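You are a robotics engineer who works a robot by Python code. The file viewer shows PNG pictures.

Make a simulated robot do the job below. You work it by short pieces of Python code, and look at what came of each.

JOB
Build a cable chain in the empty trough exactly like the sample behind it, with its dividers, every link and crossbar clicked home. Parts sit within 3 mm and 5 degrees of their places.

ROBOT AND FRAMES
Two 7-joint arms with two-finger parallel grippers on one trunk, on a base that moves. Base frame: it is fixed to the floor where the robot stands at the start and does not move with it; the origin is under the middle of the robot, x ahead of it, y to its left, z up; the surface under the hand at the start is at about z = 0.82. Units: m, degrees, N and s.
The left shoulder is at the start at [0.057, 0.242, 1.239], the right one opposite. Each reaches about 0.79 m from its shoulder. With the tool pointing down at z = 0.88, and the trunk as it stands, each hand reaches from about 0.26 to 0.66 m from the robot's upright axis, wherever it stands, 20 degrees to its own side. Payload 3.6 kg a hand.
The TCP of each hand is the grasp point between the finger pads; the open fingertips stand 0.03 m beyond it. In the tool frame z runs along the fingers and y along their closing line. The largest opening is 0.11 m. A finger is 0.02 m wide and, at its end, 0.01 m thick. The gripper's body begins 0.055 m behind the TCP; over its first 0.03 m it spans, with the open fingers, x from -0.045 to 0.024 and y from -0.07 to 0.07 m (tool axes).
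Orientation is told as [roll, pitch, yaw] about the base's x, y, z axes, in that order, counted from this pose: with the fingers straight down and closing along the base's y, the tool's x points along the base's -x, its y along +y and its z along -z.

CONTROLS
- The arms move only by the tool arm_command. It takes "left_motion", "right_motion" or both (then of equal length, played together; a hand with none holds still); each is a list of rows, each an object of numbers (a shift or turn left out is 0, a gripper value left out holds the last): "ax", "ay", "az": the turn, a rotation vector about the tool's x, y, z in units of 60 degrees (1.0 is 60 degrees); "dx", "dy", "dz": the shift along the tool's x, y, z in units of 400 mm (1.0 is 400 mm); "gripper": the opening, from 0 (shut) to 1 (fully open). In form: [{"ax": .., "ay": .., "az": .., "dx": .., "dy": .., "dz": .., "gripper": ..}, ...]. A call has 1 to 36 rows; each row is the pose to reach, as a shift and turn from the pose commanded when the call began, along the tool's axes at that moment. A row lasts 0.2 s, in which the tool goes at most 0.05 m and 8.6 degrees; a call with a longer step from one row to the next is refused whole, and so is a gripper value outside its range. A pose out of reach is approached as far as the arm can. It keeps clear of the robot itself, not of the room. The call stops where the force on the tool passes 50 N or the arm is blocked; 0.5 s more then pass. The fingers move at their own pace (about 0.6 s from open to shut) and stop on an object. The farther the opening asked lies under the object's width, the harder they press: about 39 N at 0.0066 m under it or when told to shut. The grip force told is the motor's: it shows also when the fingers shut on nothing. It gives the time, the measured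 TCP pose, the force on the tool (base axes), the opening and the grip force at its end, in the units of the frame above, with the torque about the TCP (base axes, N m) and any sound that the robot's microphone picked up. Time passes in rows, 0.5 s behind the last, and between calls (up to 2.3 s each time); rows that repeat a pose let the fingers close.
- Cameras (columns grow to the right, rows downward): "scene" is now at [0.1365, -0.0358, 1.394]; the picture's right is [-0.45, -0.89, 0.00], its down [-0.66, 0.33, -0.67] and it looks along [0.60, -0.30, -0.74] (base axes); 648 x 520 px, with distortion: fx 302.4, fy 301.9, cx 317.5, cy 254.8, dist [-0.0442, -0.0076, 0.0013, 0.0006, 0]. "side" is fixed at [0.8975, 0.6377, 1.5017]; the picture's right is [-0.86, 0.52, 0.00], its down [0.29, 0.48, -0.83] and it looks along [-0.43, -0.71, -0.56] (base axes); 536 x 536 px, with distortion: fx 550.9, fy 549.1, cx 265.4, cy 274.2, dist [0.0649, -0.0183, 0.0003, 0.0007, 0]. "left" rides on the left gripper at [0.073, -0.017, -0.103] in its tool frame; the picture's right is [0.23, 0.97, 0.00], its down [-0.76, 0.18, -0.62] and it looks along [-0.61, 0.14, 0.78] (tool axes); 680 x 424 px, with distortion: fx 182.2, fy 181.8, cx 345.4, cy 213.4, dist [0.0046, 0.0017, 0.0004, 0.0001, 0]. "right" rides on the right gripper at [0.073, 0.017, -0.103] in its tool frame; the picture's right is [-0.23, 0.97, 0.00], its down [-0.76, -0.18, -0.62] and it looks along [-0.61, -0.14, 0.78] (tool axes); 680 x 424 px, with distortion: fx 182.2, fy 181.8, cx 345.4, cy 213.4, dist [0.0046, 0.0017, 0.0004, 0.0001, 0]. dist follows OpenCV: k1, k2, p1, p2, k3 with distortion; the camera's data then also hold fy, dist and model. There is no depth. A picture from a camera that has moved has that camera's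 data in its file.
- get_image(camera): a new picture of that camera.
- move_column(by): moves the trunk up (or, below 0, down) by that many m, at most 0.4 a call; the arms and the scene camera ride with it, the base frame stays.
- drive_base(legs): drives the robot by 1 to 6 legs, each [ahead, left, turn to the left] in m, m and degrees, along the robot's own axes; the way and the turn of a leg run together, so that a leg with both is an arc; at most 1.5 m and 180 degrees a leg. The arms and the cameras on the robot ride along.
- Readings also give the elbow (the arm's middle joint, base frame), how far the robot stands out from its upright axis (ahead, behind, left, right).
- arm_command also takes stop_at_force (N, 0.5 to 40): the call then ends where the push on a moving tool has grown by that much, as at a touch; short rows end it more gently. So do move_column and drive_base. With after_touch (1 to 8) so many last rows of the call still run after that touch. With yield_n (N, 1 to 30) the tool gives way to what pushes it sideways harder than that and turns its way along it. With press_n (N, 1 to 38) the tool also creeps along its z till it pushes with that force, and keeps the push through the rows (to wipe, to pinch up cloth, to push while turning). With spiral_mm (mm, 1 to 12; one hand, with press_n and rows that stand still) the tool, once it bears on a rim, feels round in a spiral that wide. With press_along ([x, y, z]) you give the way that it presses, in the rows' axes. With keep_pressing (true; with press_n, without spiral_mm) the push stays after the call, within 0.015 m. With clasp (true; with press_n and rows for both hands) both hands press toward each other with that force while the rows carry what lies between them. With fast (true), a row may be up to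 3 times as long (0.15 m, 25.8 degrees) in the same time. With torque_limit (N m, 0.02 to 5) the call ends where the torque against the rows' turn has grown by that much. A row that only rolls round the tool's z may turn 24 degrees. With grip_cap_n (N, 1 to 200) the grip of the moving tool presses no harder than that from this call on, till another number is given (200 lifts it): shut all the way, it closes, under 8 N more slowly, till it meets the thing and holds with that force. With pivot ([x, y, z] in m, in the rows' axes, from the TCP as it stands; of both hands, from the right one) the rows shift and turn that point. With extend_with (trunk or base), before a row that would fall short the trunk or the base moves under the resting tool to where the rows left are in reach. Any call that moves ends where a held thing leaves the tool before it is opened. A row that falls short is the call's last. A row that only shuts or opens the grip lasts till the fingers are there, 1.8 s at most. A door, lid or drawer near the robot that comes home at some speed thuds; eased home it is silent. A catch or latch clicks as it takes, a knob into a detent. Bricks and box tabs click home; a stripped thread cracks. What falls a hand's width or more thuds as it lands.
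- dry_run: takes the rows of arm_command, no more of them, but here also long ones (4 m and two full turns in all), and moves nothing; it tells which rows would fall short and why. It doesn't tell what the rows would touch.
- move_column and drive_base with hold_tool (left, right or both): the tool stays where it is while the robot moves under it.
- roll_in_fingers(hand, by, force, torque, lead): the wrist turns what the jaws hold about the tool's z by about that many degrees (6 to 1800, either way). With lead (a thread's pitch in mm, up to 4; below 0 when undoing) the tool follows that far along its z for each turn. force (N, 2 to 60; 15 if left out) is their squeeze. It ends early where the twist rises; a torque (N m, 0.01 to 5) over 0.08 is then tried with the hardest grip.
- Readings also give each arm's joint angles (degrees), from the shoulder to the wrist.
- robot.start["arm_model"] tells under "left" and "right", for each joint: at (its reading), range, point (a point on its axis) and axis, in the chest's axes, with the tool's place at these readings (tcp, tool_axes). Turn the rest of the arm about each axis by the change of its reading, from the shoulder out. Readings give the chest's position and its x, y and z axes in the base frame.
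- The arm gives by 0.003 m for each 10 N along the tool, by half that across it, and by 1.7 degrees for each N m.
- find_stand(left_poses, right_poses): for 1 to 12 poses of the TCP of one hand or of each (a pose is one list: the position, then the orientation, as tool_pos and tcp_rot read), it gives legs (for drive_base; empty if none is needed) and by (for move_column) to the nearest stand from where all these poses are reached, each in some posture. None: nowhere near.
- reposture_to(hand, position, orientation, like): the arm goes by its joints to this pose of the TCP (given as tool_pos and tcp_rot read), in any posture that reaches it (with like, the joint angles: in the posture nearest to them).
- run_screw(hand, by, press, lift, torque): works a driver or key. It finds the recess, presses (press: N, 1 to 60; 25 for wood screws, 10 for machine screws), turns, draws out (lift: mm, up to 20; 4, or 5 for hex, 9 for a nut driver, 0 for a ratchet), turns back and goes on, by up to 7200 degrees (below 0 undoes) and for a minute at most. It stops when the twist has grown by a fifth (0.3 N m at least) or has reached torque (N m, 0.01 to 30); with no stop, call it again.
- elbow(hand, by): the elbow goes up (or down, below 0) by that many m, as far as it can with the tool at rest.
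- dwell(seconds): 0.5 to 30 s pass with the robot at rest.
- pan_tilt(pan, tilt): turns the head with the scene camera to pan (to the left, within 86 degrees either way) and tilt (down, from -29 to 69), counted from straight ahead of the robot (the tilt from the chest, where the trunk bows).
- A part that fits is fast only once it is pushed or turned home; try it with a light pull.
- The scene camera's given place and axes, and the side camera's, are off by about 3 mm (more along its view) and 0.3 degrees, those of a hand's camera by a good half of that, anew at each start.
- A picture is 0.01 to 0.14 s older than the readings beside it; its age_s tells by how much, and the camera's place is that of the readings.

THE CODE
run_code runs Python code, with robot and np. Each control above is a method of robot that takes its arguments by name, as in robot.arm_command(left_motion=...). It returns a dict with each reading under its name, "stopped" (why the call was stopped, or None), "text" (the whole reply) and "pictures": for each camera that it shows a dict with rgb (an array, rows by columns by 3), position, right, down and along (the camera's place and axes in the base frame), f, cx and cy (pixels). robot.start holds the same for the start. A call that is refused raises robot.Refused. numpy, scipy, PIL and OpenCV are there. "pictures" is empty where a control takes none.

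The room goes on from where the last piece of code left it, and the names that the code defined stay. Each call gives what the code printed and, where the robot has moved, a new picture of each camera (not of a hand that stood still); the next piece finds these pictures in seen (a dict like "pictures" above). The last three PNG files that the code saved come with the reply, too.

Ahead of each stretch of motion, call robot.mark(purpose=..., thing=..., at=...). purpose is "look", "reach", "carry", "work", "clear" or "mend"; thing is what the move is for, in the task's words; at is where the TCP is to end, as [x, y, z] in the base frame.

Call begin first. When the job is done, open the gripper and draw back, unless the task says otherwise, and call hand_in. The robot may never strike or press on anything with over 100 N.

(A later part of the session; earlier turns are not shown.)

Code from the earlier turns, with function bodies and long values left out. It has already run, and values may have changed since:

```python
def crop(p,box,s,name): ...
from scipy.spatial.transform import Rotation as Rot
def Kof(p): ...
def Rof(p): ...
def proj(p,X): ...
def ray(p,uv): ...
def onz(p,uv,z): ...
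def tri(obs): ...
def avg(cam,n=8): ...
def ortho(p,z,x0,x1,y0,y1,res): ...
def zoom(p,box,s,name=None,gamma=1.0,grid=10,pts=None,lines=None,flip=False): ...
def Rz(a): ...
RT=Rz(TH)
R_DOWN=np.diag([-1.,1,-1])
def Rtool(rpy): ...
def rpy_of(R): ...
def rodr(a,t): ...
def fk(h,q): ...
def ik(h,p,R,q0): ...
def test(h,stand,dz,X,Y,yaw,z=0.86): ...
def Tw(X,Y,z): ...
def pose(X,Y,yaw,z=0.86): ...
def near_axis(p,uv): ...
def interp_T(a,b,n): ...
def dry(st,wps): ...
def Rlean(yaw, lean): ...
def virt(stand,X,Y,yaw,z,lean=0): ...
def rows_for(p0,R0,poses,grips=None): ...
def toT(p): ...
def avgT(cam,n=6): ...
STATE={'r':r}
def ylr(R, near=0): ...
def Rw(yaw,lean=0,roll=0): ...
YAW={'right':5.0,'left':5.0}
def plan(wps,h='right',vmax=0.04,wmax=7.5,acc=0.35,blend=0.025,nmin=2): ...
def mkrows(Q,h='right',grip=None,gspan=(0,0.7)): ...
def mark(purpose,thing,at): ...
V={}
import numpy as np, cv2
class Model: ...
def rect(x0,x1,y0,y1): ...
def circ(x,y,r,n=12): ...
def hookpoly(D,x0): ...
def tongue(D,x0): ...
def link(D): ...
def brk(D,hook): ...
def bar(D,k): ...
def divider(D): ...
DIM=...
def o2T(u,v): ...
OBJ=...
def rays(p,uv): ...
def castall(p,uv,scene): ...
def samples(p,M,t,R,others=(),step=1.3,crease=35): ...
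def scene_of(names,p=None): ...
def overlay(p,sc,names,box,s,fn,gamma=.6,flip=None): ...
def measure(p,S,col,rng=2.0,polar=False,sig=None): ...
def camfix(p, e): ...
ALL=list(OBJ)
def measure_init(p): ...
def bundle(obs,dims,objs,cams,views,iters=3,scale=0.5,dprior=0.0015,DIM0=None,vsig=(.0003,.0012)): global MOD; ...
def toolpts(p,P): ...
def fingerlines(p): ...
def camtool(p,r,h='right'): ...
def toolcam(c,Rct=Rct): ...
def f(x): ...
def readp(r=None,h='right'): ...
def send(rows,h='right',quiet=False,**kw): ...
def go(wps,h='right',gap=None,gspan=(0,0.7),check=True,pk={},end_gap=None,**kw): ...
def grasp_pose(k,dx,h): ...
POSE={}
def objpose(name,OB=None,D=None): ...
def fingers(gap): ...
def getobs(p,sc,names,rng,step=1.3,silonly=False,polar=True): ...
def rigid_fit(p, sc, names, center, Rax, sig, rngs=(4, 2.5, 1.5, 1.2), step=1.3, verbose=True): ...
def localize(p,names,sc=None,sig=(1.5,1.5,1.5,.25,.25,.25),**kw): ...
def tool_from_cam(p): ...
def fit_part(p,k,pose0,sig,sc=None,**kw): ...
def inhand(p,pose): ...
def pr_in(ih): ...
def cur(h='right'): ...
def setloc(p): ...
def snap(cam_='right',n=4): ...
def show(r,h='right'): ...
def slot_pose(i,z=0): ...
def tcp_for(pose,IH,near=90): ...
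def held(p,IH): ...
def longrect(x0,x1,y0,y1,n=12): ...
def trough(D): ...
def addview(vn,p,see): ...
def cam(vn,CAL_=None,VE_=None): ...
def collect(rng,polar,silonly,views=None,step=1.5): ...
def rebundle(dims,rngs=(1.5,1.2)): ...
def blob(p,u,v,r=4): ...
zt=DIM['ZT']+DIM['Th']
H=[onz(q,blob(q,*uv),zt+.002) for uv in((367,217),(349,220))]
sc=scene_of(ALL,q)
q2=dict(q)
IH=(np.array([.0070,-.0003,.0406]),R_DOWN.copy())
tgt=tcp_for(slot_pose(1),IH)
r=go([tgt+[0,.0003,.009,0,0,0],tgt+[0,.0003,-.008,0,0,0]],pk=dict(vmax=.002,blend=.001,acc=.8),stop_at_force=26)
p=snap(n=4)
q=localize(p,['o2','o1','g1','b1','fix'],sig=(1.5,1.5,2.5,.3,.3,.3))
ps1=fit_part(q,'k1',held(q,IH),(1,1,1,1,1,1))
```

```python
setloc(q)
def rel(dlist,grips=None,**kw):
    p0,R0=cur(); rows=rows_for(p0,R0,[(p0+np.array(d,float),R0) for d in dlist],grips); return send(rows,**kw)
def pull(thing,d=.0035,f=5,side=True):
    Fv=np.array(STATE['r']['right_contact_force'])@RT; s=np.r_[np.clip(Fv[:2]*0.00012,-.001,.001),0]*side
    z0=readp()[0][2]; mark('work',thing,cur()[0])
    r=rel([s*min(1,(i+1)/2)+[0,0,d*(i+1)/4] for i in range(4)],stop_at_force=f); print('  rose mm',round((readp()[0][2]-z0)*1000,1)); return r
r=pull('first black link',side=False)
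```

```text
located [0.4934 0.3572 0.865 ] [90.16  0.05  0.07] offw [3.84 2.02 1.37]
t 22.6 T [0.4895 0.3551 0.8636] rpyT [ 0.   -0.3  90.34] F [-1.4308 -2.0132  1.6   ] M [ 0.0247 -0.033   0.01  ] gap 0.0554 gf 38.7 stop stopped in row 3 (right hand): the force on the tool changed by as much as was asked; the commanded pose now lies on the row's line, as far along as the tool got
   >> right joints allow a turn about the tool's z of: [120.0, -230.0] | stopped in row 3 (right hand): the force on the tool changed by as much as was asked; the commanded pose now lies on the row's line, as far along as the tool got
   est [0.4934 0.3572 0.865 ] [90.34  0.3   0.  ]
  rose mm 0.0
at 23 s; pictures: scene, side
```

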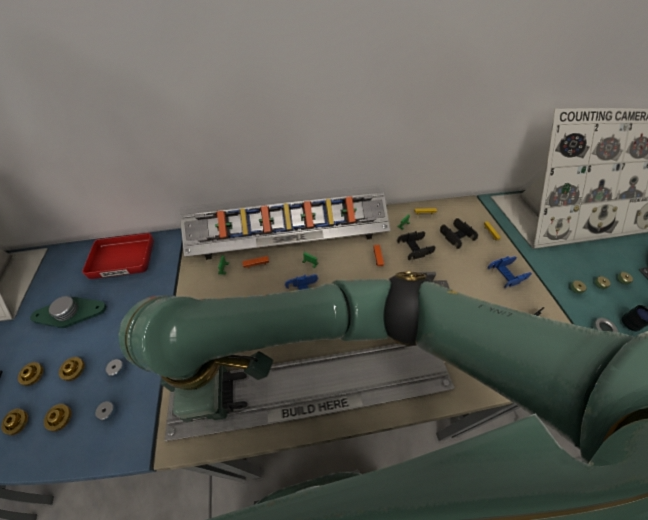

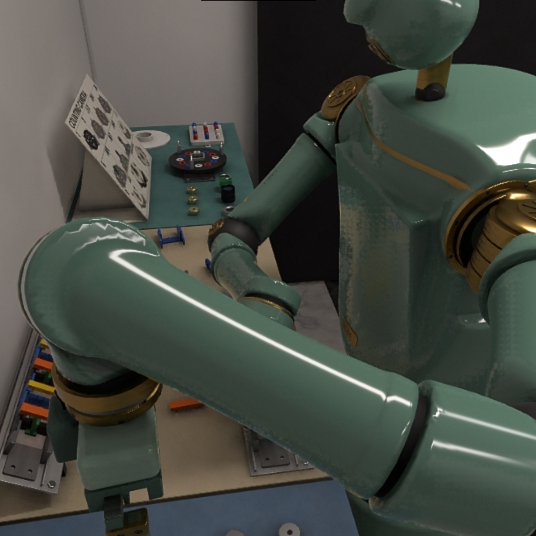

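```python
POSE['k1']=slot_pose(1)
PLACED=['k1']
def visible(p,names,minpx=60):
    out=[]; sc=scene_of(ALL,p)
    for k in names:
        t=sc[k][1]; uv=proj(p,t+[0,0,.01]); d=np.linalg.norm(t-p['position'])
        if k=='trough' or(-20<uv[0]<700 and -20<uv[1]<262 and d<.36): out.append(k)
    return out
def locate(p,excl=(),sig=(3,3,3,.4,.4,.4),rngs=(5,3,1.5,1.2)):
    names=[k for k in visible(p,ALL) if k not in excl and k!='trough']
    return localize(p,names,sig=sig,rngs=rngs)
def open_and_go(wps,gap,open_to=None,pk=dict(blend=.04),gspan=(0.3,0.8)):
    open_to=open_to or gap
    STATE['gright']=open_to/.11
    Q=plan(wps,**pk); rows=[dict(gripper=float(open_to/.11))]+mkrows(Q,'right',gap/.11,gspan)
    assert len(rows)<=36,len(rows)
    tx=robot.dry_run(right_motion=rows)['text']
    if 'every row' not in tx: print('DRY:',tx); raise RuntimeError('short')
    YAW['right']=Q[-1,3]; return send(rows)
def release(gap,up=.045,thing=''):
    c,R=cur(); mark('clear',thing,c+[0,0,up]); 
def here(dz=0):
    c,R=cur(); return np.r_[c+[0,0,dz],ylr(R,YAW['right'])]
g=grasp_pose('b1',.0075,.010)
mark('reach','first blue link',g)
open_and_go([here(.05),(g[0]-.01,g[1]+.01,.915,g[3]),g+[0,0,.036,0]],.076)
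p=snap(); q=locate(p); setloc(q); V['b1pre']=q; print(g-np.r_[q['tcp'],ylr(q['Rt'],90)[0]])
overlay(q,scene_of(ALL,q),ALL,(100,0,620,260),3,'a.png');
```

```text
t 26.1 T [0.6606 0.207  0.8951] rpyT [-0.    0.1  99.74] F [ 0.5189  1.0866 -0.2   ] M [-0.0184 -0.0078  0.03  ] gap 0.0762 gf 0.1 stop None
   >> right joints allow a turn about the tool's z of: [160.0, -200.0]
   est [0.6645 0.2091 0.8965] [99.74 -0.1  -0.  ]
  fit 7 n 1119 med 0.21 x [ 0.53  0.68 -0.38 -0.15 -0.01  0.26] sd [0.17 0.2  0.18 0.15 0.13 0.06]
  located [0.6639 0.2084 0.8968] [99.48  0.05 -0.01] offw [3.3  1.34 1.74]
[-0.0008 -0.004  -0.0358  0.3904]
at 26 s; pictures: scene, right, side, a.png
```

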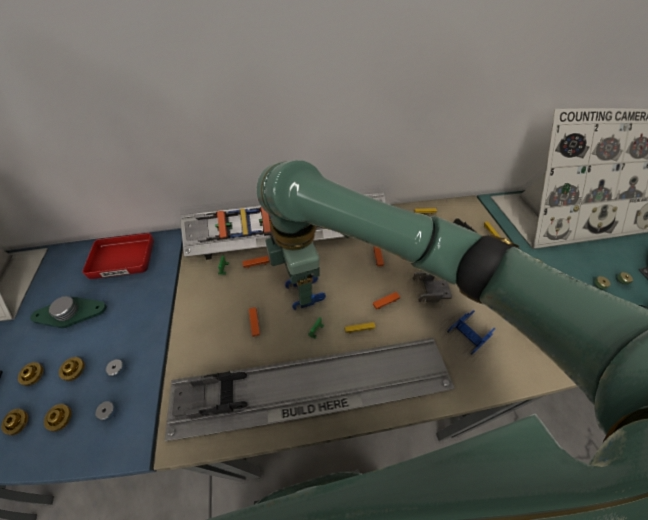

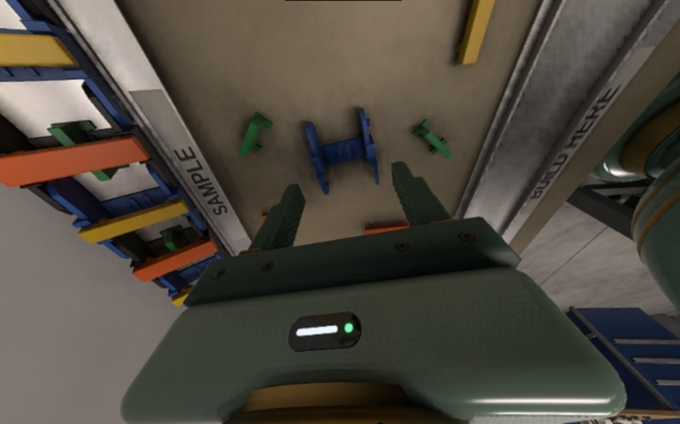

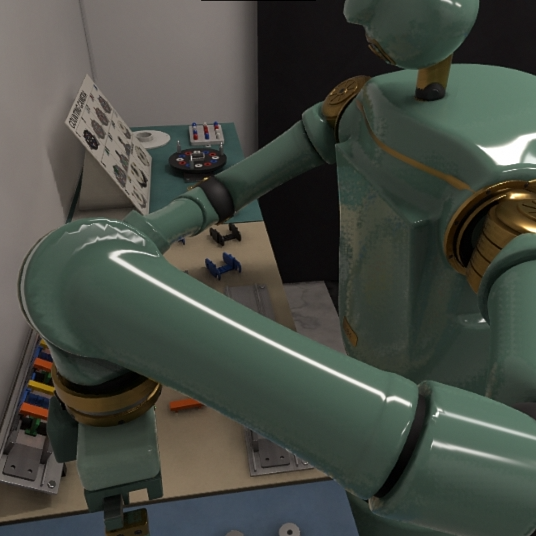

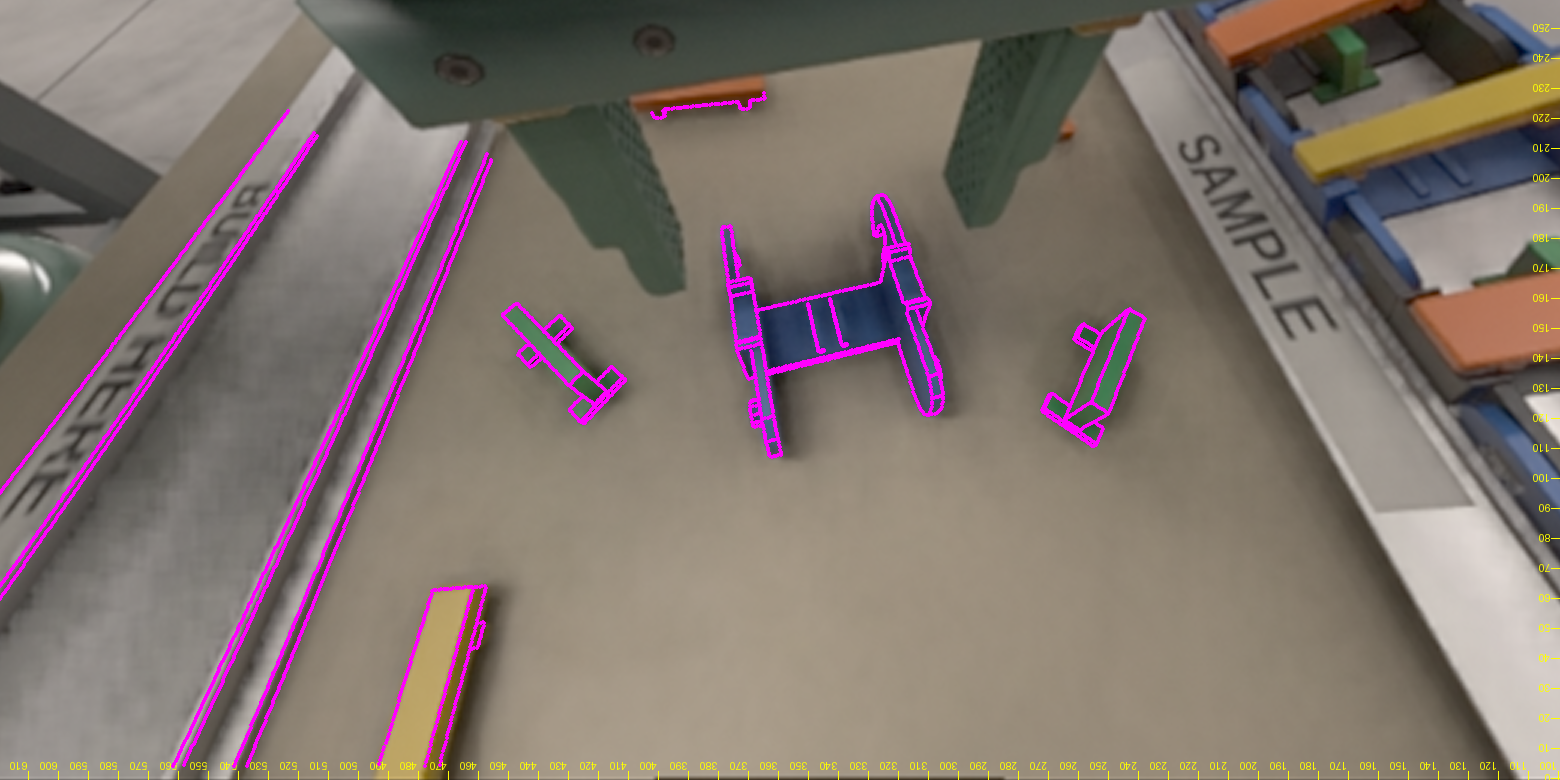

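```python
def pr_T(name,ps,ref):
    print('  ',name,'off (mm, own axes)',np.round(1000*ref[1].T@(ps[0]-ref[0]),2),'rot',np.round(Rot.from_matrix(ref[1].T@ps[1]).as_euler('xyz',degrees=True),2))
def grasp(k,g,close=0.0,**kw):
    global IH
    g=np.r_[g,np.zeros(6-len(g))]; c=cur()[0]; mid=g.copy(); mid[2]=max(g[2]+.012,c[2]-.014)
    r=go([mid,g],pk=dict(vmax=.015,acc=.5,blend=.01),end_gap=close,**kw)
    p=snap(); q=locate(p,excl=[k]); setloc(q); V[k+'g']=q
    ps0=objpose(k); t,R=inhand(q,ps0); t[1]=0; yaw=Rot.from_matrix(R_DOWN@R).as_euler('xyz',degrees=True); yaw[0]=0; yaw[2]=180*np.round(yaw[2]/180)
    R=R_DOWN@Rot.from_euler('xyz',yaw,degrees=True).as_matrix()
    ps=fit_part(q,k,held(q,(t,R)),(1.5,.6,.4,.5,.5,.5),rngs=(2.5,1.5,1.2)); IH=inhand(q,ps); pr_in(IH); POSE[k]=ps
    return q
def hover_fit(k,near,sig=(3,3,3,.4,.4,.4),rngs=(5,3,1.5,1.2)):
    global IH
    p=snap(); POSE[k]=held(p,IH)
    ps=fit_part(p,k,POSE[k],(.6,.4,.25,.4,.4,.4),rngs=(1.5,1.2),verbose=False); IH=inhand(p,ps); POSE[k]=ps; pr_in(IH)
    names=[j for j in visible(p,ALL) if j not in(k,'trough')]
    q=localize(p,names,sig=sig,rngs=rngs); POSE[k]=held(q,IH)
    if near:
        q2=localize(q,near,sig=(1,1,.3,.1,.1,.1),rngs=(1.5,1.2)); print('  near shift',np.round(1000*(q2['tcp']-q['tcp']),2))
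        q=tool_from_cam(dict(q,position=q['position']+0.7*(q2['tcp']-q['tcp'])))
    POSE[k]=held(q,IH); setloc(q); return q
def cleanIH(IH):
    e=Rot.from_matrix(R_DOWN@IH[1]).as_euler('xyz',degrees=True); e2=e.copy(); e2[0]=0; e2[2]=180*np.round(e[2]/180)
    if abs(e[1])<.6: e2[1]=0
    return IH[0],R_DOWN@Rot.from_euler('xyz',e2,degrees=True).as_matrix()
addview('b1pre',V['b1pre'],['b1','g2','g3','y1'])
q=grasp('b1',g)
tgt=tcp_for(slot_pose(2),cleanIH(IH)); print(tgt)
assert abs(STATE['r']['right_finger_gap']-.0555)<.002
mark('carry','first blue link',tgt)
go([here(.05),tgt+[.015,-.012,.055,0,0,0],tgt+[0,0,.033,0,0,0]],pk=dict(blend=.04))
q=hover_fit('b1',['k1']); pr_T('b1',POSE['b1'],slot_pose(2))
overlay(q,scene_of(ALL,q),['b1','k1','fix','trough'],(270,100,430,245),9,'a.png');
```

```text
t 28.3 T [0.6602 0.2004 0.8584] rpyT [  0.3    0.2  100.24] F [-0.553  -0.2329  1.7   ] M [-0.0082 -0.0577 -0.03  ] gap 0.0552 gf 39.2 stop None
   >> right joints allow a turn about the tool's z of: [160.0, -190.0]
   est [0.6635 0.2017 0.8601] [100.24  -0.2    0.3 ]
  fit 5 n 638 med 0.19 x [-0.29 -1.14 -1.32 -0.12 -0.16  0.18] sd [0.19 0.1  0.14 0.14 0.16 0.06]
  located [0.6638 0.2028 0.8615] [100.06  -0.06   0.44] offw [3.6  2.48 3.07]
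  fit ['b1'] n 586 med 0.24 x [-0.01 -0.24  0.04 -0.07 -0.21 -0.2 ] sd [0.16 0.12 0.25 0.32 0.36 0.15]
  in hand (mm) [ 5.79 -0.24 40.39] rot [-0.07 -0.27 -0.2 ]
[ 0.4934  0.3097  0.8651 90.1177 -0.      0.    ]
t 30.7 T [0.4897 0.3083 0.8953] rpyT [ 0.   -0.1  90.54] F [ 0.8537  0.034  -0.9   ] M [-0.017   0.0146  0.02  ] gap 0.0552 gf 38.9 stop None
   >> right joints allow a turn about the tool's z of: [110.0, -250.0]
   est [0.4933 0.3108 0.8984] [90.54  0.1   0.  ]
  in hand (mm) [ 5.78 -0.31 40.52] rot [-0.18 -0.24 -0.33]
  fit 6 n 1198 med 0.2 x [0.68 1.18 0.69 0.13 0.13 0.25] sd [0.1  0.23 0.19 0.11 0.04 0.04]
  fit ['k1'] n 304 med 0.29 x [-0.03  0.03  0.01 -0.    0.    0.  ] sd [0.19 0.27 0.28 0.1  0.1  0.1 ]
  near shift [ 0.03 -0.03 -0.01]
  located [0.4927 0.3096 0.8977] [90.29 -0.03 -0.13] offw [2.94 1.28 2.37]
   b1 off (mm, own axes) [-0.11  0.55 32.44] rot [-0.31 -0.2  -0.16]
at 31 s; pictures: scene, right, side, a.png
```

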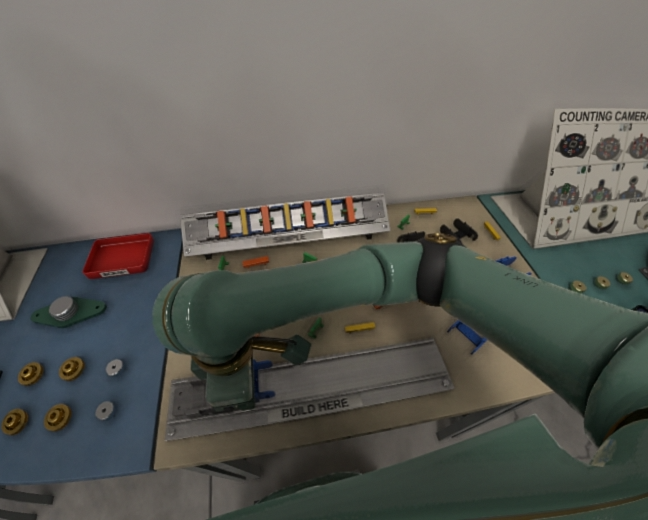

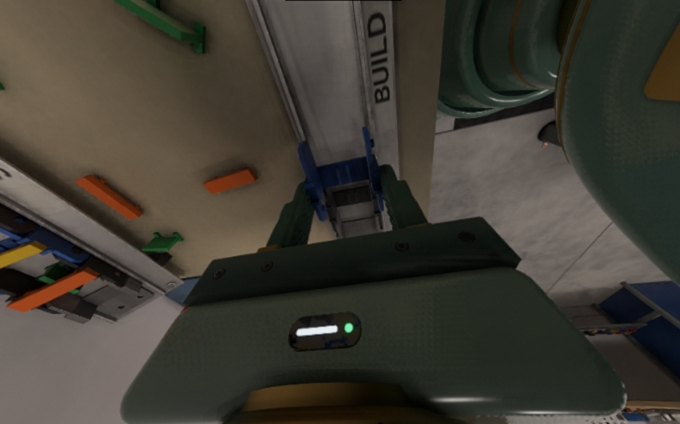

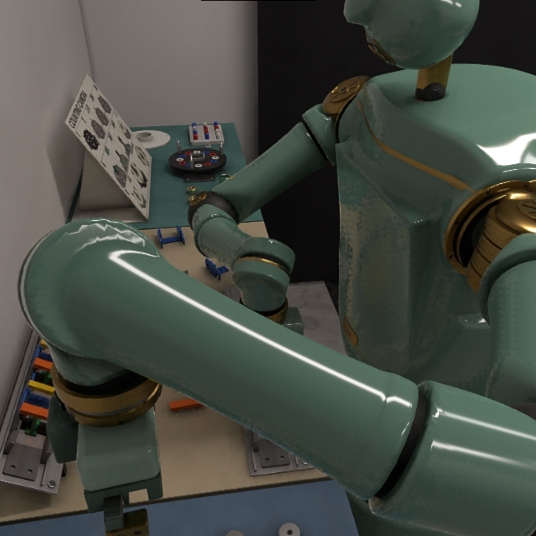

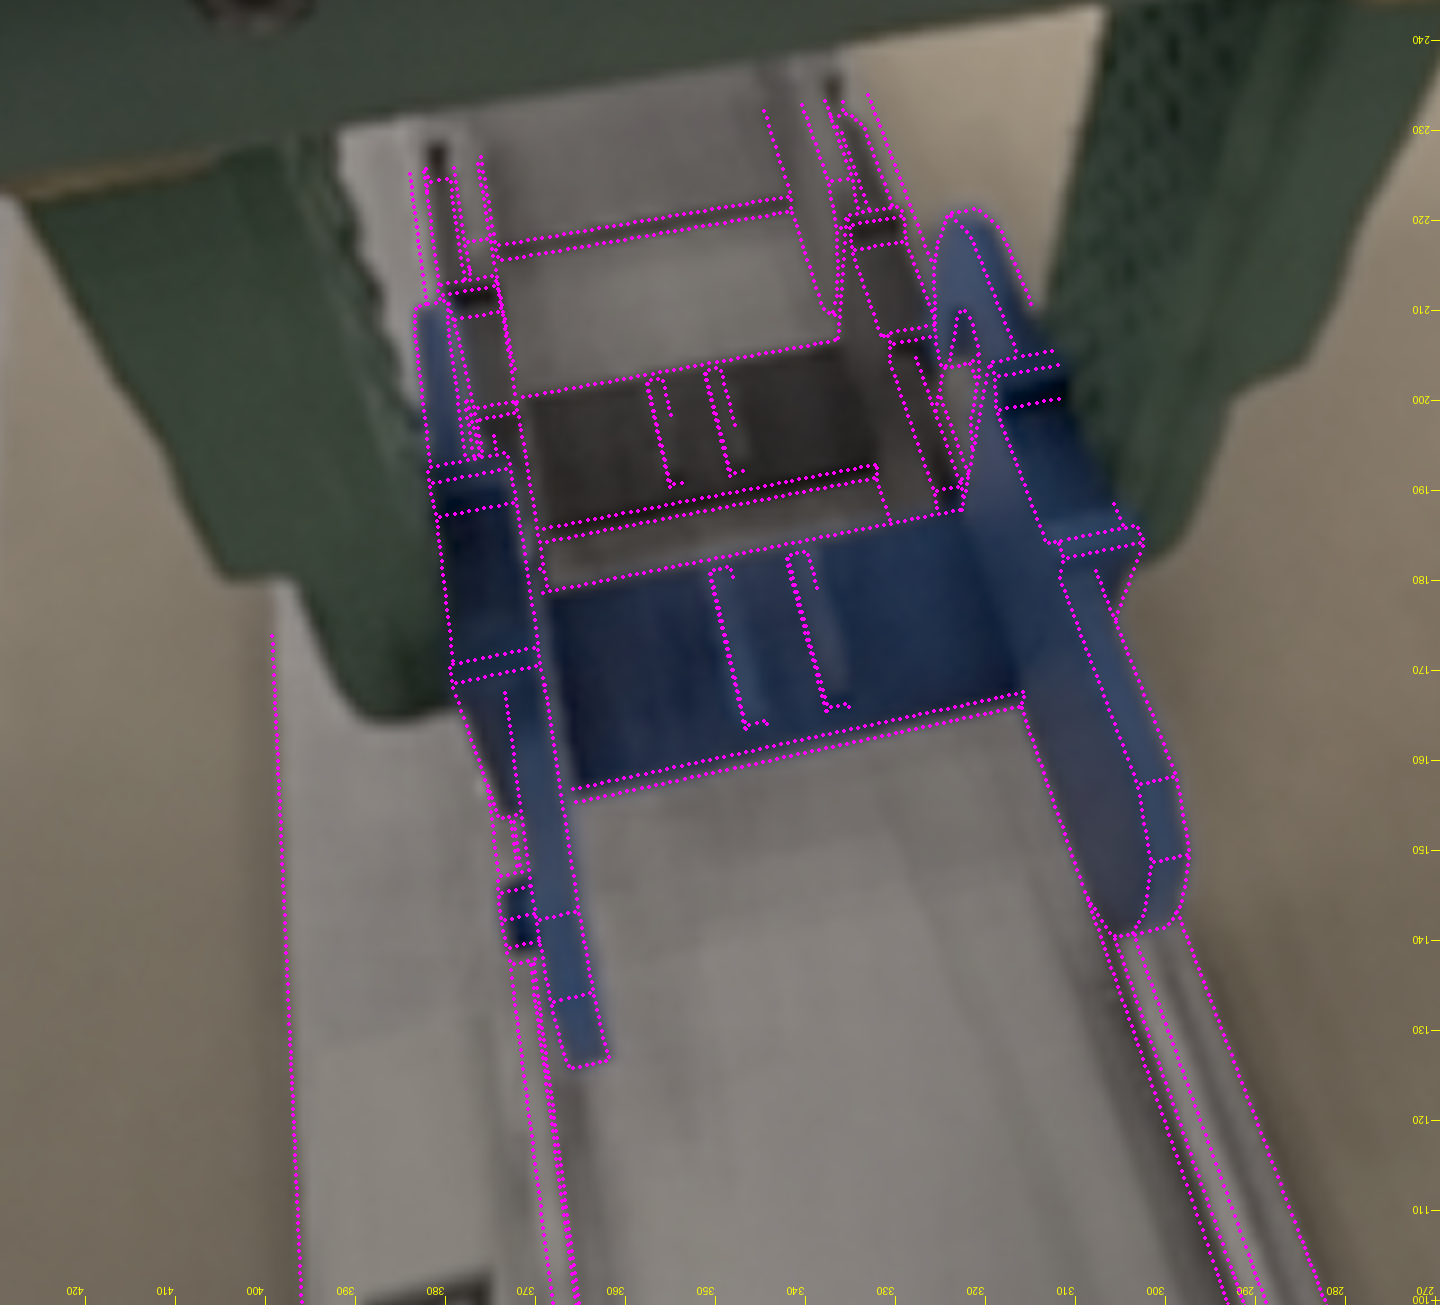

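```python
def snapped(r): return [l for l in r['text'].split('\n') if l.startswith('heard')]
def set_link(k,i,thing,near,fmax=26):
    global tgt
    tgt=tcp_for(slot_pose(i),cleanIH(IH)); mark('carry',thing,tgt)
    r=go([tgt+[0,0,.0275,0,0,0],tgt+[0,0,.012,0,0,0]],pk=dict(vmax=.004,blend=.002,acc=.6),stop_at_force=5)
    q=hover_fit(k,near,sig=(2,2,2,.3,.3,.3),rngs=(3,1.5,1.2)); pr_T(k,POSE[k],slot_pose(i))
    e=slot_pose(i)[1].T@(POSE[k][0]-slot_pose(i)[0])
    if e[2]>.0175 or abs(e[0])>.002 or abs(e[1])>.0012: print('NOT ENTERING'); return False,q
    return press_link(k,i,thing,near,fmax)
def press_link(k,i,thing,near,fmax=26):
    global tgt
    tgt=tcp_for(slot_pose(i),cleanIH(IH)); mark('work',thing,tgt); z=cur()[0][2]-tgt[2]
    r=go([tgt+[0,0,z-.003,0,0,0],tgt+[0,0,-.008,0,0,0]],pk=dict(vmax=.002,blend=.001,acc=.8),stop_at_force=fmax)
    q=hover_fit(k,near,sig=(2,2,3,.3,.3,.3),rngs=(4,2,1.2)); pr_T(k,POSE[k],slot_pose(i))
    return bool(snapped(r)),q
ok,q=set_link('b1',2,'first blue link',['k1']); print(ok)
if ok: pull('first blue link')
zoom(q,(270,110,420,240),8,'b.png',.55,flip=True);
```

```text
t 32.4 T [0.4895 0.3059 0.874 ] rpyT [-0.3  -0.1  90.04] F [2.5126 0.7327 1.1   ] M [ 0.0466 -0.1106 -0.02  ] gap 0.0552 gf 38.4 stop None
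   >> right joints allow a turn about the tool's z of: [110.0, -240.0]
   est [0.4924 0.3071 0.8764] [90.04  0.1  -0.3 ]
  in hand (mm) [ 5.62 -0.34 40.59] rot [-0.3  -0.22 -0.37]
  fit 6 n 1125 med 0.22 x [-0.21 -1.36 -0.8   0.09 -0.03  0.23] sd [0.1  0.18 0.19 0.1  0.04 0.04]
  fit ['k1'] n 337 med 0.2 x [-0.01  0.05 -0.   -0.    0.01 -0.  ] sd [0.14 0.26 0.26 0.1  0.1  0.1 ]
  near shift [ 0.01 -0.05  0.  ]
  located [0.4926 0.3085 0.8772] [89.81  0.01 -0.27] offw [3.16 2.6  3.17]
   b1 off (mm, own axes) [-1.09  0.48 11.86] rot [-0.57 -0.23 -0.67]
t 35.0 T [0.4917 0.3075 0.8634] rpyT [ 0.1   0.1  90.44] F [ 0.4562 -2.629  24.1   ] M [-0.3299  0.1649  0.03  ] gap 0.0552 gf 39.0 stop None
   >> right joints allow a turn about the tool's z of: [120.0, -240.0] | heard: snap
   est [0.4949 0.3101 0.8666] [90.44 -0.1   0.1 ]
  in hand (mm) [ 5.66 -0.31 40.57] rot [-0.3  -0.16 -0.29]
  fit 6 n 1194 med 0.22 x [ 1.38  0.13  1.35  0.1  -0.03  0.15] sd [0.09 0.15 0.16 0.09 0.04 0.04]
  fit ['k1'] n 326 med 0.2 x [ 0.02  0.09 -0.    0.    0.    0.01] sd [0.13 0.25 0.26 0.1  0.1  0.1 ]
  near shift [-0.02 -0.09  0.  ]
  located [0.4935 0.3099 0.8652] [90.29 -0.2   0.13] offw [1.77 2.42 1.82]
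   b1 off (mm, own axes) [ 0.13 -0.11 -0.05] rot [-0.17  0.04 -0.12]
True
t 36.0 T [0.4917 0.3075 0.8635] rpyT [ 0.2   0.1  90.44] F [ 1.009  -0.3346 14.5   ] M [-0.1814  0.1732 -0.02  ] gap 0.0552 gf 38.7 stop None
   >> right joints allow a turn about the tool's z of: [120.0, -240.0]
   est [0.4935 0.3099 0.8653] [90.44 -0.1   0.2 ]
  rose mm 0.1
at 36 s; pictures: scene, right, side, b.png
```

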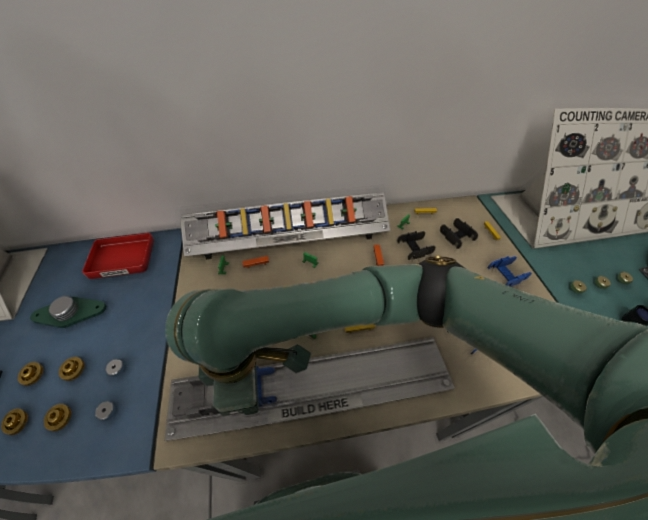

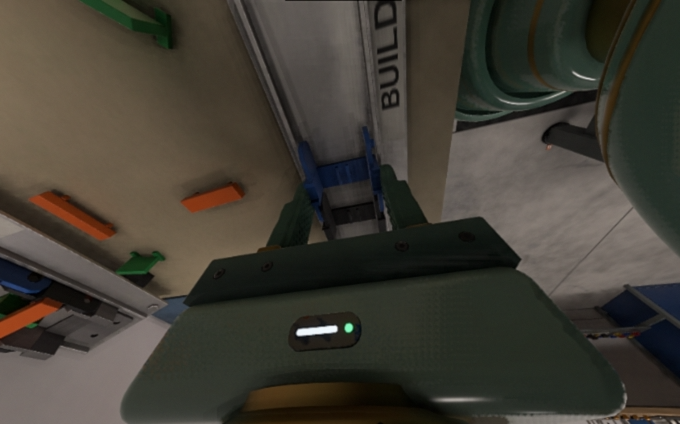

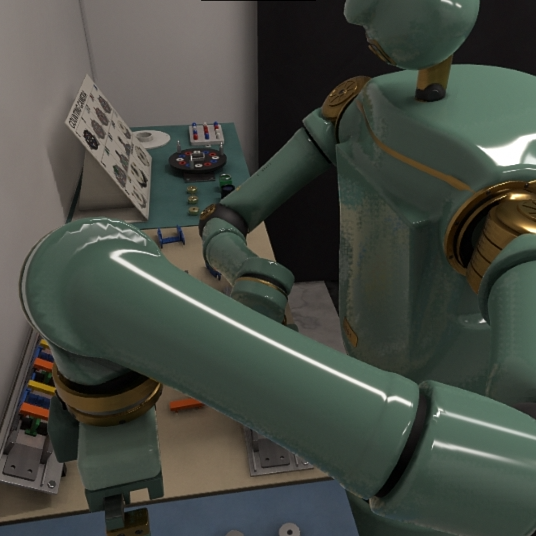

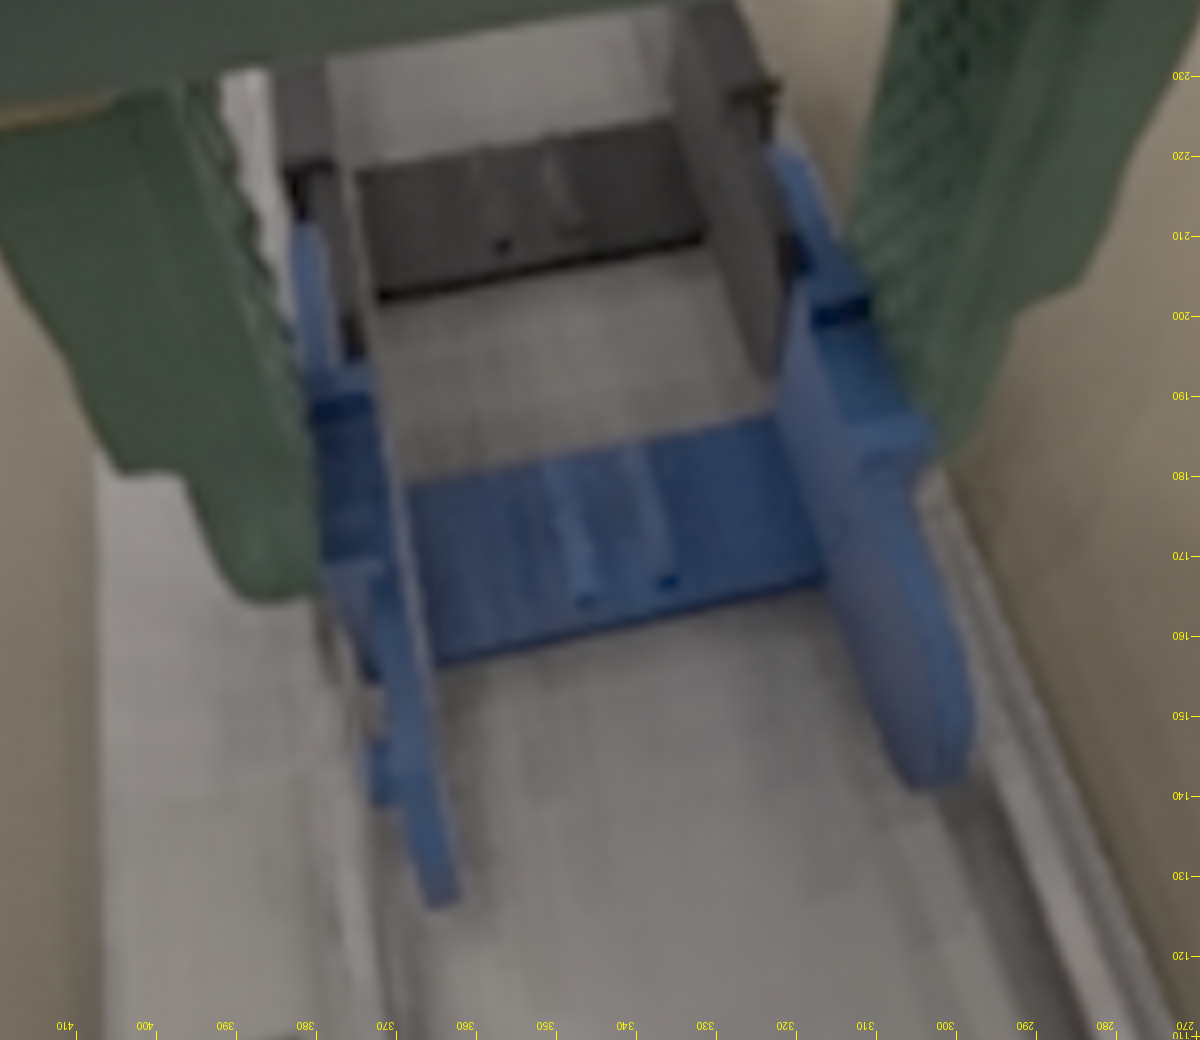

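```python
def pull(thing,f=4.5):
    Fv=np.array(STATE['r']['right_contact_force'])@RT; s=np.r_[np.clip(Fv[:2]*0.00012,-.001,.001),0]; d=.00034*(max(Fv[2],0)+f)
    z0=readp()[0][2]; mark('work',thing,cur()[0]); n=2 if d<.004 else 3
    r=rel([(s+[0,0,d])*(i+1)/n for i in range(n)]); Fz=r['right_contact_force'][2]
    print('  rose mm',round((readp()[0][2]-z0)*1000,1),'Fz',Fz); return Fz
pull('first blue link')
q=hover_fit('b1',None,sig=(2,2,3,.3,.3,.3),rngs=(3,1.5,1.2)); pr_T('b1',POSE['b1'],slot_pose(2))
```

```text
t 37.0 T [0.4917 0.3075 0.8635] rpyT [ 0.1   0.1  90.44] F [ 0.1067  0.2619 -4.5   ] M [-0.0534  0.0752 -0.01  ] gap 0.0552 gf 39.2 stop None
   >> right joints allow a turn about the tool's z of: [120.0, -240.0]
   est [0.4935 0.3099 0.8653] [90.44 -0.1   0.1 ]
  rose mm 0.0 Fz -4.5
  in hand (mm) [ 5.67 -0.33 40.56] rot [-0.29 -0.1  -0.28]
  fit 6 n 1187 med 0.21 x [ 0.03 -0.07  0.04  0.08 -0.01  0.19] sd [0.09 0.15 0.15 0.09 0.04 0.04]
  located [0.4935 0.3099 0.8653] [90.25 -0.18  0.11] offw [1.74 2.48 1.78]
   b1 off (mm, own axes) [ 0.2  -0.1   0.01] rot [-0.17  0.08 -0.14]
at 37 s; pictures: scene, side
```

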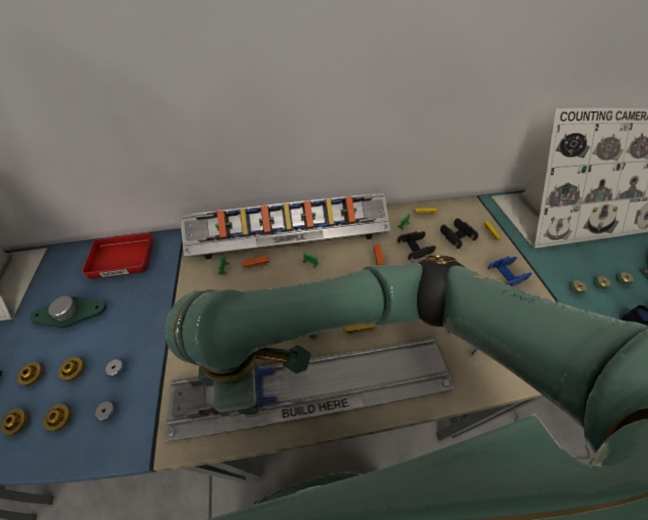

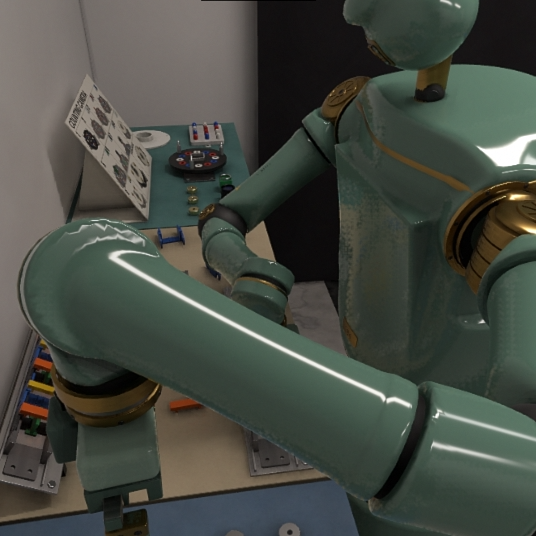

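```python
def spring():
    Fv=np.array(STATE['r']['right_contact_force'])@RT; c,R=cur()
    STATE['loc']=(c-Fv*np.array([.00013,.00013,.0003]),R); STATE['loc_for']=STATE['r']
def approach(k,thing,g,gap,open_to,via=None,hov=.036,up=.05):
    g=np.r_[g,np.zeros(6-len(g))]; spring(); mark('reach',thing,g); h=g+[0,0,hov,0,0,0]
    c=here(up); d=c[:2]-g[:2]; d*=.012/np.linalg.norm(d); pre=h.copy(); pre[:2]+=d; pre[2]=max(h[2]+.018,.915)
    open_and_go([c]+(via or [])+[pre,h],gap,open_to)
    p=snap(); q=locate(p,sig=(4,4,4,.4,.4,.4),rngs=(7,4,2.5,1.5,1.2))
    ps=fit_part(q,k,objpose(k),(1,1,.05,.02,.02,1.5),rngs=(2,1.2),verbose=False); pr_T(k,ps,objpose(k))
    OBJ[k][1:4]=[ps[0][0],ps[0][1],OBJ[k][3]+Rot.from_matrix(objpose(k)[1].T@ps[1]).as_euler('xyz',degrees=True)[2]]
    setloc(q); V[k+'pre']=q; print('  to go',np.round(g-np.r_[q['tcp'],ylr(q['Rt'],YAW['right'])],4)); return q
def carry_link(k,i,thing,near,via=None):
    global tgt
    assert abs(STATE['r']['right_finger_gap']-.0555)<.002
    tgt=tcp_for(slot_pose(i),cleanIH(IH)); mark('carry',thing,tgt); c=here(.05); d=c[:2]-tgt[:2]; d*=.018/np.linalg.norm(d)
    go([c]+(via or [])+[tgt+[d[0],d[1],.055,0,0,0],tgt+[0,0,.035,0,0,0]],pk=dict(blend=.04))
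    q=hover_fit(k,near,sig=(4,4,4,.4,.4,.4),rngs=(7,4,2.5,1.5,1.2)); pr_T(k,POSE[k],slot_pose(i)); return q
POSE['b1']=slot_pose(2); PLACED.append('b1')
q=approach('k2','second black link',grasp_pose('k2',.0075,.010),.074,.074)
overlay(q,scene_of(ALL,q),ALL,(100,0,620,260),3,'a.png');
```

```text
t 41.5 T [ 0.7409 -0.0611  0.8929] rpyT [-0.1  -0.3  97.04] F [-0.388 -1.14  -1.   ] M [-0.0039  0.0092 -0.01  ] gap 0.0742 gf 0.2 stop None
   >> right joints allow a turn about the tool's z of: [200.0, -160.0]
   est [ 0.7426 -0.0586  0.8947] [97.04  0.3  -0.1 ]
  fit 8 n 2130 med 0.22 x [-2.09  1.73 -1.08  0.24  0.03  0.19] sd [0.08 0.12 0.1  0.09 0.03 0.02]
   k2 off (mm, own axes) [-0.09 -0.   -0.  ] rot [-0.    0.   -0.13]
  located [ 0.7447 -0.0604  0.8958] [96.85  0.06 -0.1 ] offw [3.83 0.75 2.87]
  to go [-0.0004  0.0001 -0.0347  0.1491 -0.0619  0.0981]
at 42 s; pictures: scene, right, side, a.png
```

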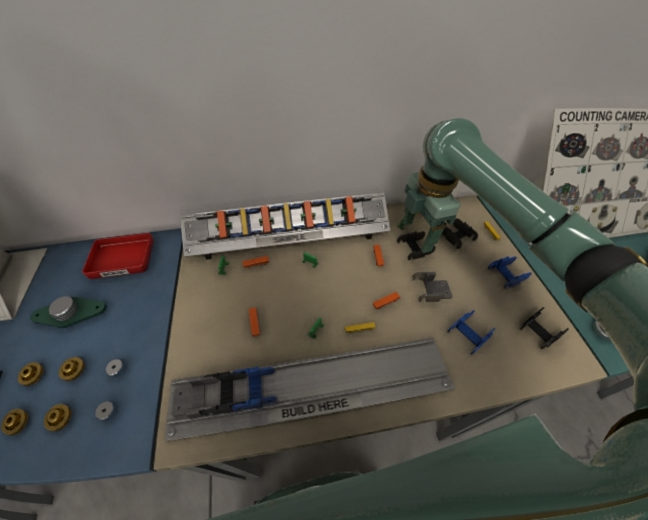

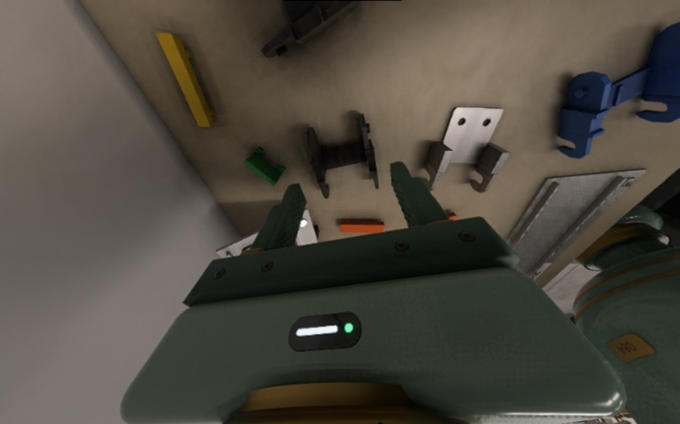

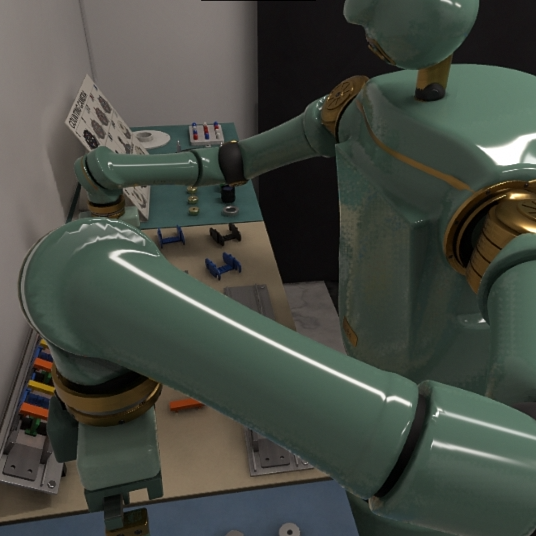

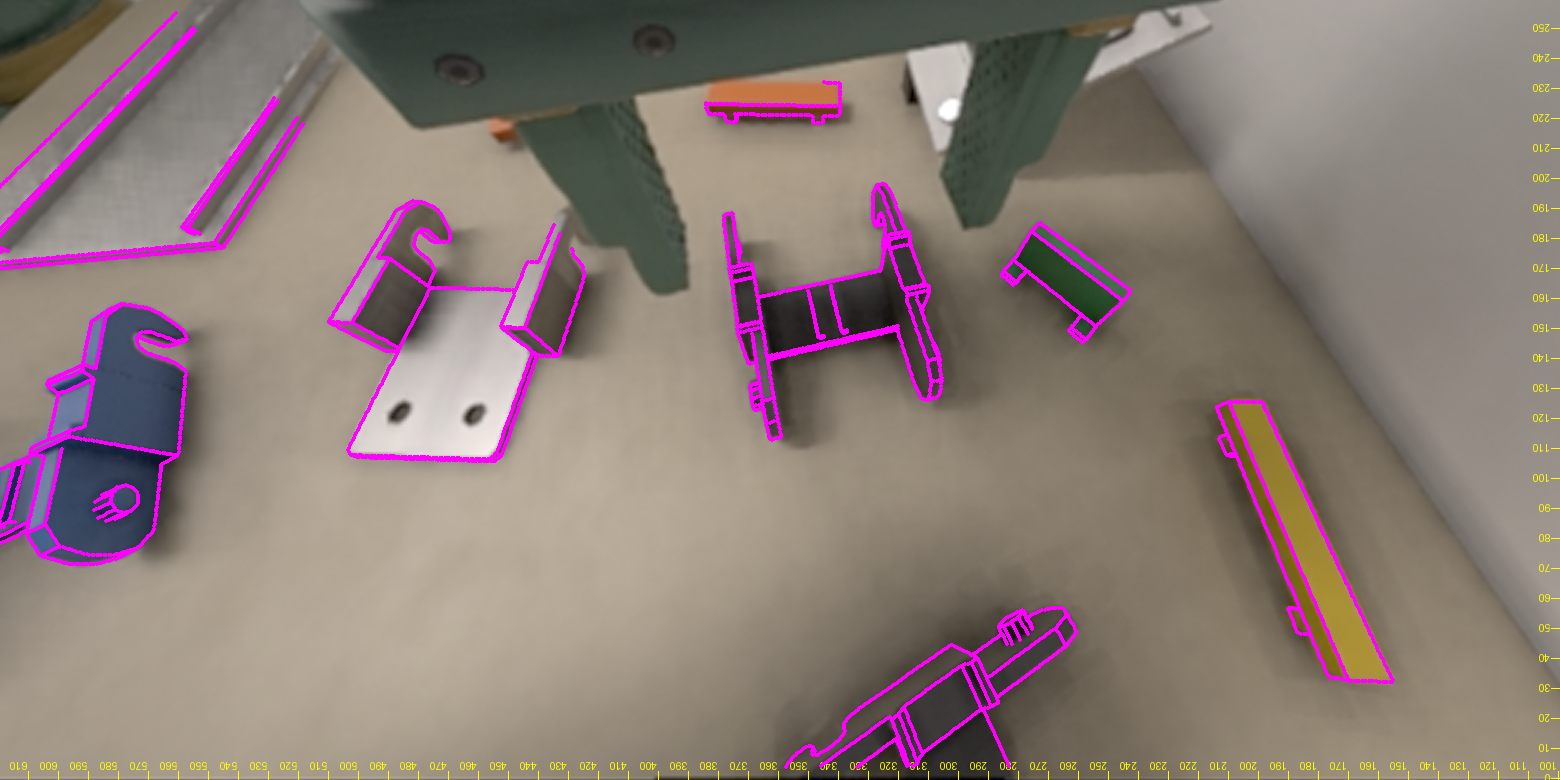

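```python
addview('k2pre',V['k2pre'],['k2','k3','g4','y2','end','b2','o4','trough'])
def finish_link(k,i,thing,near,via=None):
    q=carry_link(k,i,thing,near,via)
    e=slot_pose(i)[1].T@(POSE[k][0]-slot_pose(i)[0])
    assert e[2]>.027 and np.abs(e[:2]).max()<.007,e
    ok,q=set_link(k,i,thing,near); print('snap',ok)
    if ok:
        Fz=pull(thing)
        if Fz<-2: POSE[k]=slot_pose(i); PLACED.append(k); print('HOLDS')
    zoom(q,(270,110,420,240),6,'b.png',.55,flip=True)
q=grasp('k2',grasp_pose('k2',.0075,.010))
finish_link('k2',3,'second black link',['b1'])
```

```text
t 43.9 T [ 0.7424 -0.0624  0.858 ] rpyT [ 0.3  -0.2  97.04] F [-0.2134 -0.5239 -0.3   ] M [ 0.0039 -0.0092  0.02  ] gap 0.0553 gf 39.0 stop None
   >> right joints allow a turn about the tool's z of: [200.0, -140.0]
   est [ 0.7463 -0.0617  0.8609] [97.04  0.2   0.3 ]
  fit 6 n 1603 med 0.22 x [ 0.43 -1.1   1.41  0.19  0.12  0.23] sd [0.1  0.07 0.08 0.09 0.03 0.01]
  located [ 0.7458 -0.0606  0.8595] [96.81 -0.01  0.21] offw [3.4  1.84 1.45]
  fit ['k2'] n 540 med 0.2 x [-0.29 -0.25  0.   -0.1   0.05 -0.06] sd [0.15 0.1  0.25 0.28 0.31 0.13]
  in hand (mm) [ 7.4  -0.25 38.42] rot [-0.1   0.05 -0.06]
t 47.3 T [0.4896 0.2622 0.8984] rpyT [-0.3  -0.1  90.64] F [-0.1746 -0.6161  0.3   ] M [-0.017   0.0146 -0.03  ] gap 0.0553 gf 39.0 stop None
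   >> right joints allow a turn about the tool's z of: [110.0, -250.0]
   est [0.493  0.264  0.8999] [90.64  0.1  -0.3 ]
  in hand (mm) [ 7.31 -0.23 38.44] rot [-0.02  0.1  -0.06]
  fit 7 n 1285 med 0.22 x [ 1.79 -0.09  0.45  0.1   0.02  0.39] sd [0.11 0.22 0.25 0.07 0.06 0.04]
  fit ['b1'] n 315 med 0.25 x [-0.    0.18  0.02  0.    0.   -0.  ] sd [0.19 0.3  0.28 0.1  0.1  0.1 ]
  near shift [ 0.   -0.18 -0.02]
  located [0.4912 0.264  0.8994] [90.25 -0.   -0.32] offw [1.62 1.82 0.99]
   k2 off (mm, own axes) [-1.23  2.02 36.23] rot [-0.33  0.1   0.07]
t 49.2 T [0.4897 0.2631 0.8744] rpyT [ 0.3  -0.3  90.44] F [ 0.5482 -0.5287 -0.2   ] M [ 0.0407  0.0063 -0.02  ] gap 0.0553 gf 38.6 stop None
   >> right joints allow a turn about the tool's z of: [110.0, -240.0]
   est [0.4913 0.2649 0.8754] [90.44  0.3   0.3 ]
  in hand (mm) [ 7.25 -0.29 38.5 ] rot [-0.14  0.06 -0.1 ]
  fit 6 n 1071 med 0.22 x [-1.86  0.36 -1.13  0.14  0.05  0.2 ] sd [0.1  0.16 0.22 0.07 0.05 0.04]
  fit ['b1'] n 335 med 0.18 x [-0.02  0.32  0.03  0.01 -0.   -0.01] sd [0.15 0.28 0.27 0.1  0.1  0.1 ]
  near shift [ 0.02 -0.32 -0.03]
  located [0.4932 0.2643 0.8765] [90.24  0.16  0.25] offw [3.49 1.23 2.1 ]
   k2 off (mm, own axes) [-0.76  0.41 13.26] rot [ 0.11 -0.09  0.03]
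t 51.8 T [0.4911 0.2629 0.8606] rpyT [ 0.1  -0.1  90.34] F [ 2.969  -3.9579 21.4   ] M [-0.1737  0.1547 -0.1   ] gap 0.0554 gf 39.5 stop None
   >> right joints allow a turn about the tool's z of: [110.0, -240.0] | heard: snap
   est [0.4946 0.2642 0.8627] [90.34  0.1   0.1 ]
  in hand (mm) [ 7.31 -0.32 38.41] rot [-0.15  0.07 -0.07]
  fit 5 n 966 med 0.23 x [ 1.33 -1.08 -0.59 -0.01  0.08  0.18] sd [0.12 0.17 0.19 0.1  0.05 0.06]
  fit ['b1'] n 346 med 0.18 x [-0.05  0.17  0.08  0.01 -0.   -0.  ] sd [0.14 0.26 0.26 0.1  0.1  0.1 ]
  near shift [ 0.05 -0.17 -0.08]
  located [0.4933 0.2651 0.8632] [90.16  0.11  0.02] offw [2.2  2.2  2.64]
   k2 off (mm, own axes) [-0.03  0.05  0.09] rot [-0.14 -0.04 -0.03]
snap True
t 52.7 T [0.4911 0.2629 0.8606] rpyT [ 0.   -0.1  90.34] F [ 3.0076 -1.9885 -0.3   ] M [-0.0257  0.0868 -0.12  ] gap 0.0554 gf 38.6 stop None
   >> right joints allow a turn about the tool's z of: [110.0, -240.0]
   est [0.4933 0.2651 0.8632] [90.34  0.1   0.  ]
  rose mm 0.0 Fz -0.3
at 53 s; pictures: scene, right, side, b.png
```

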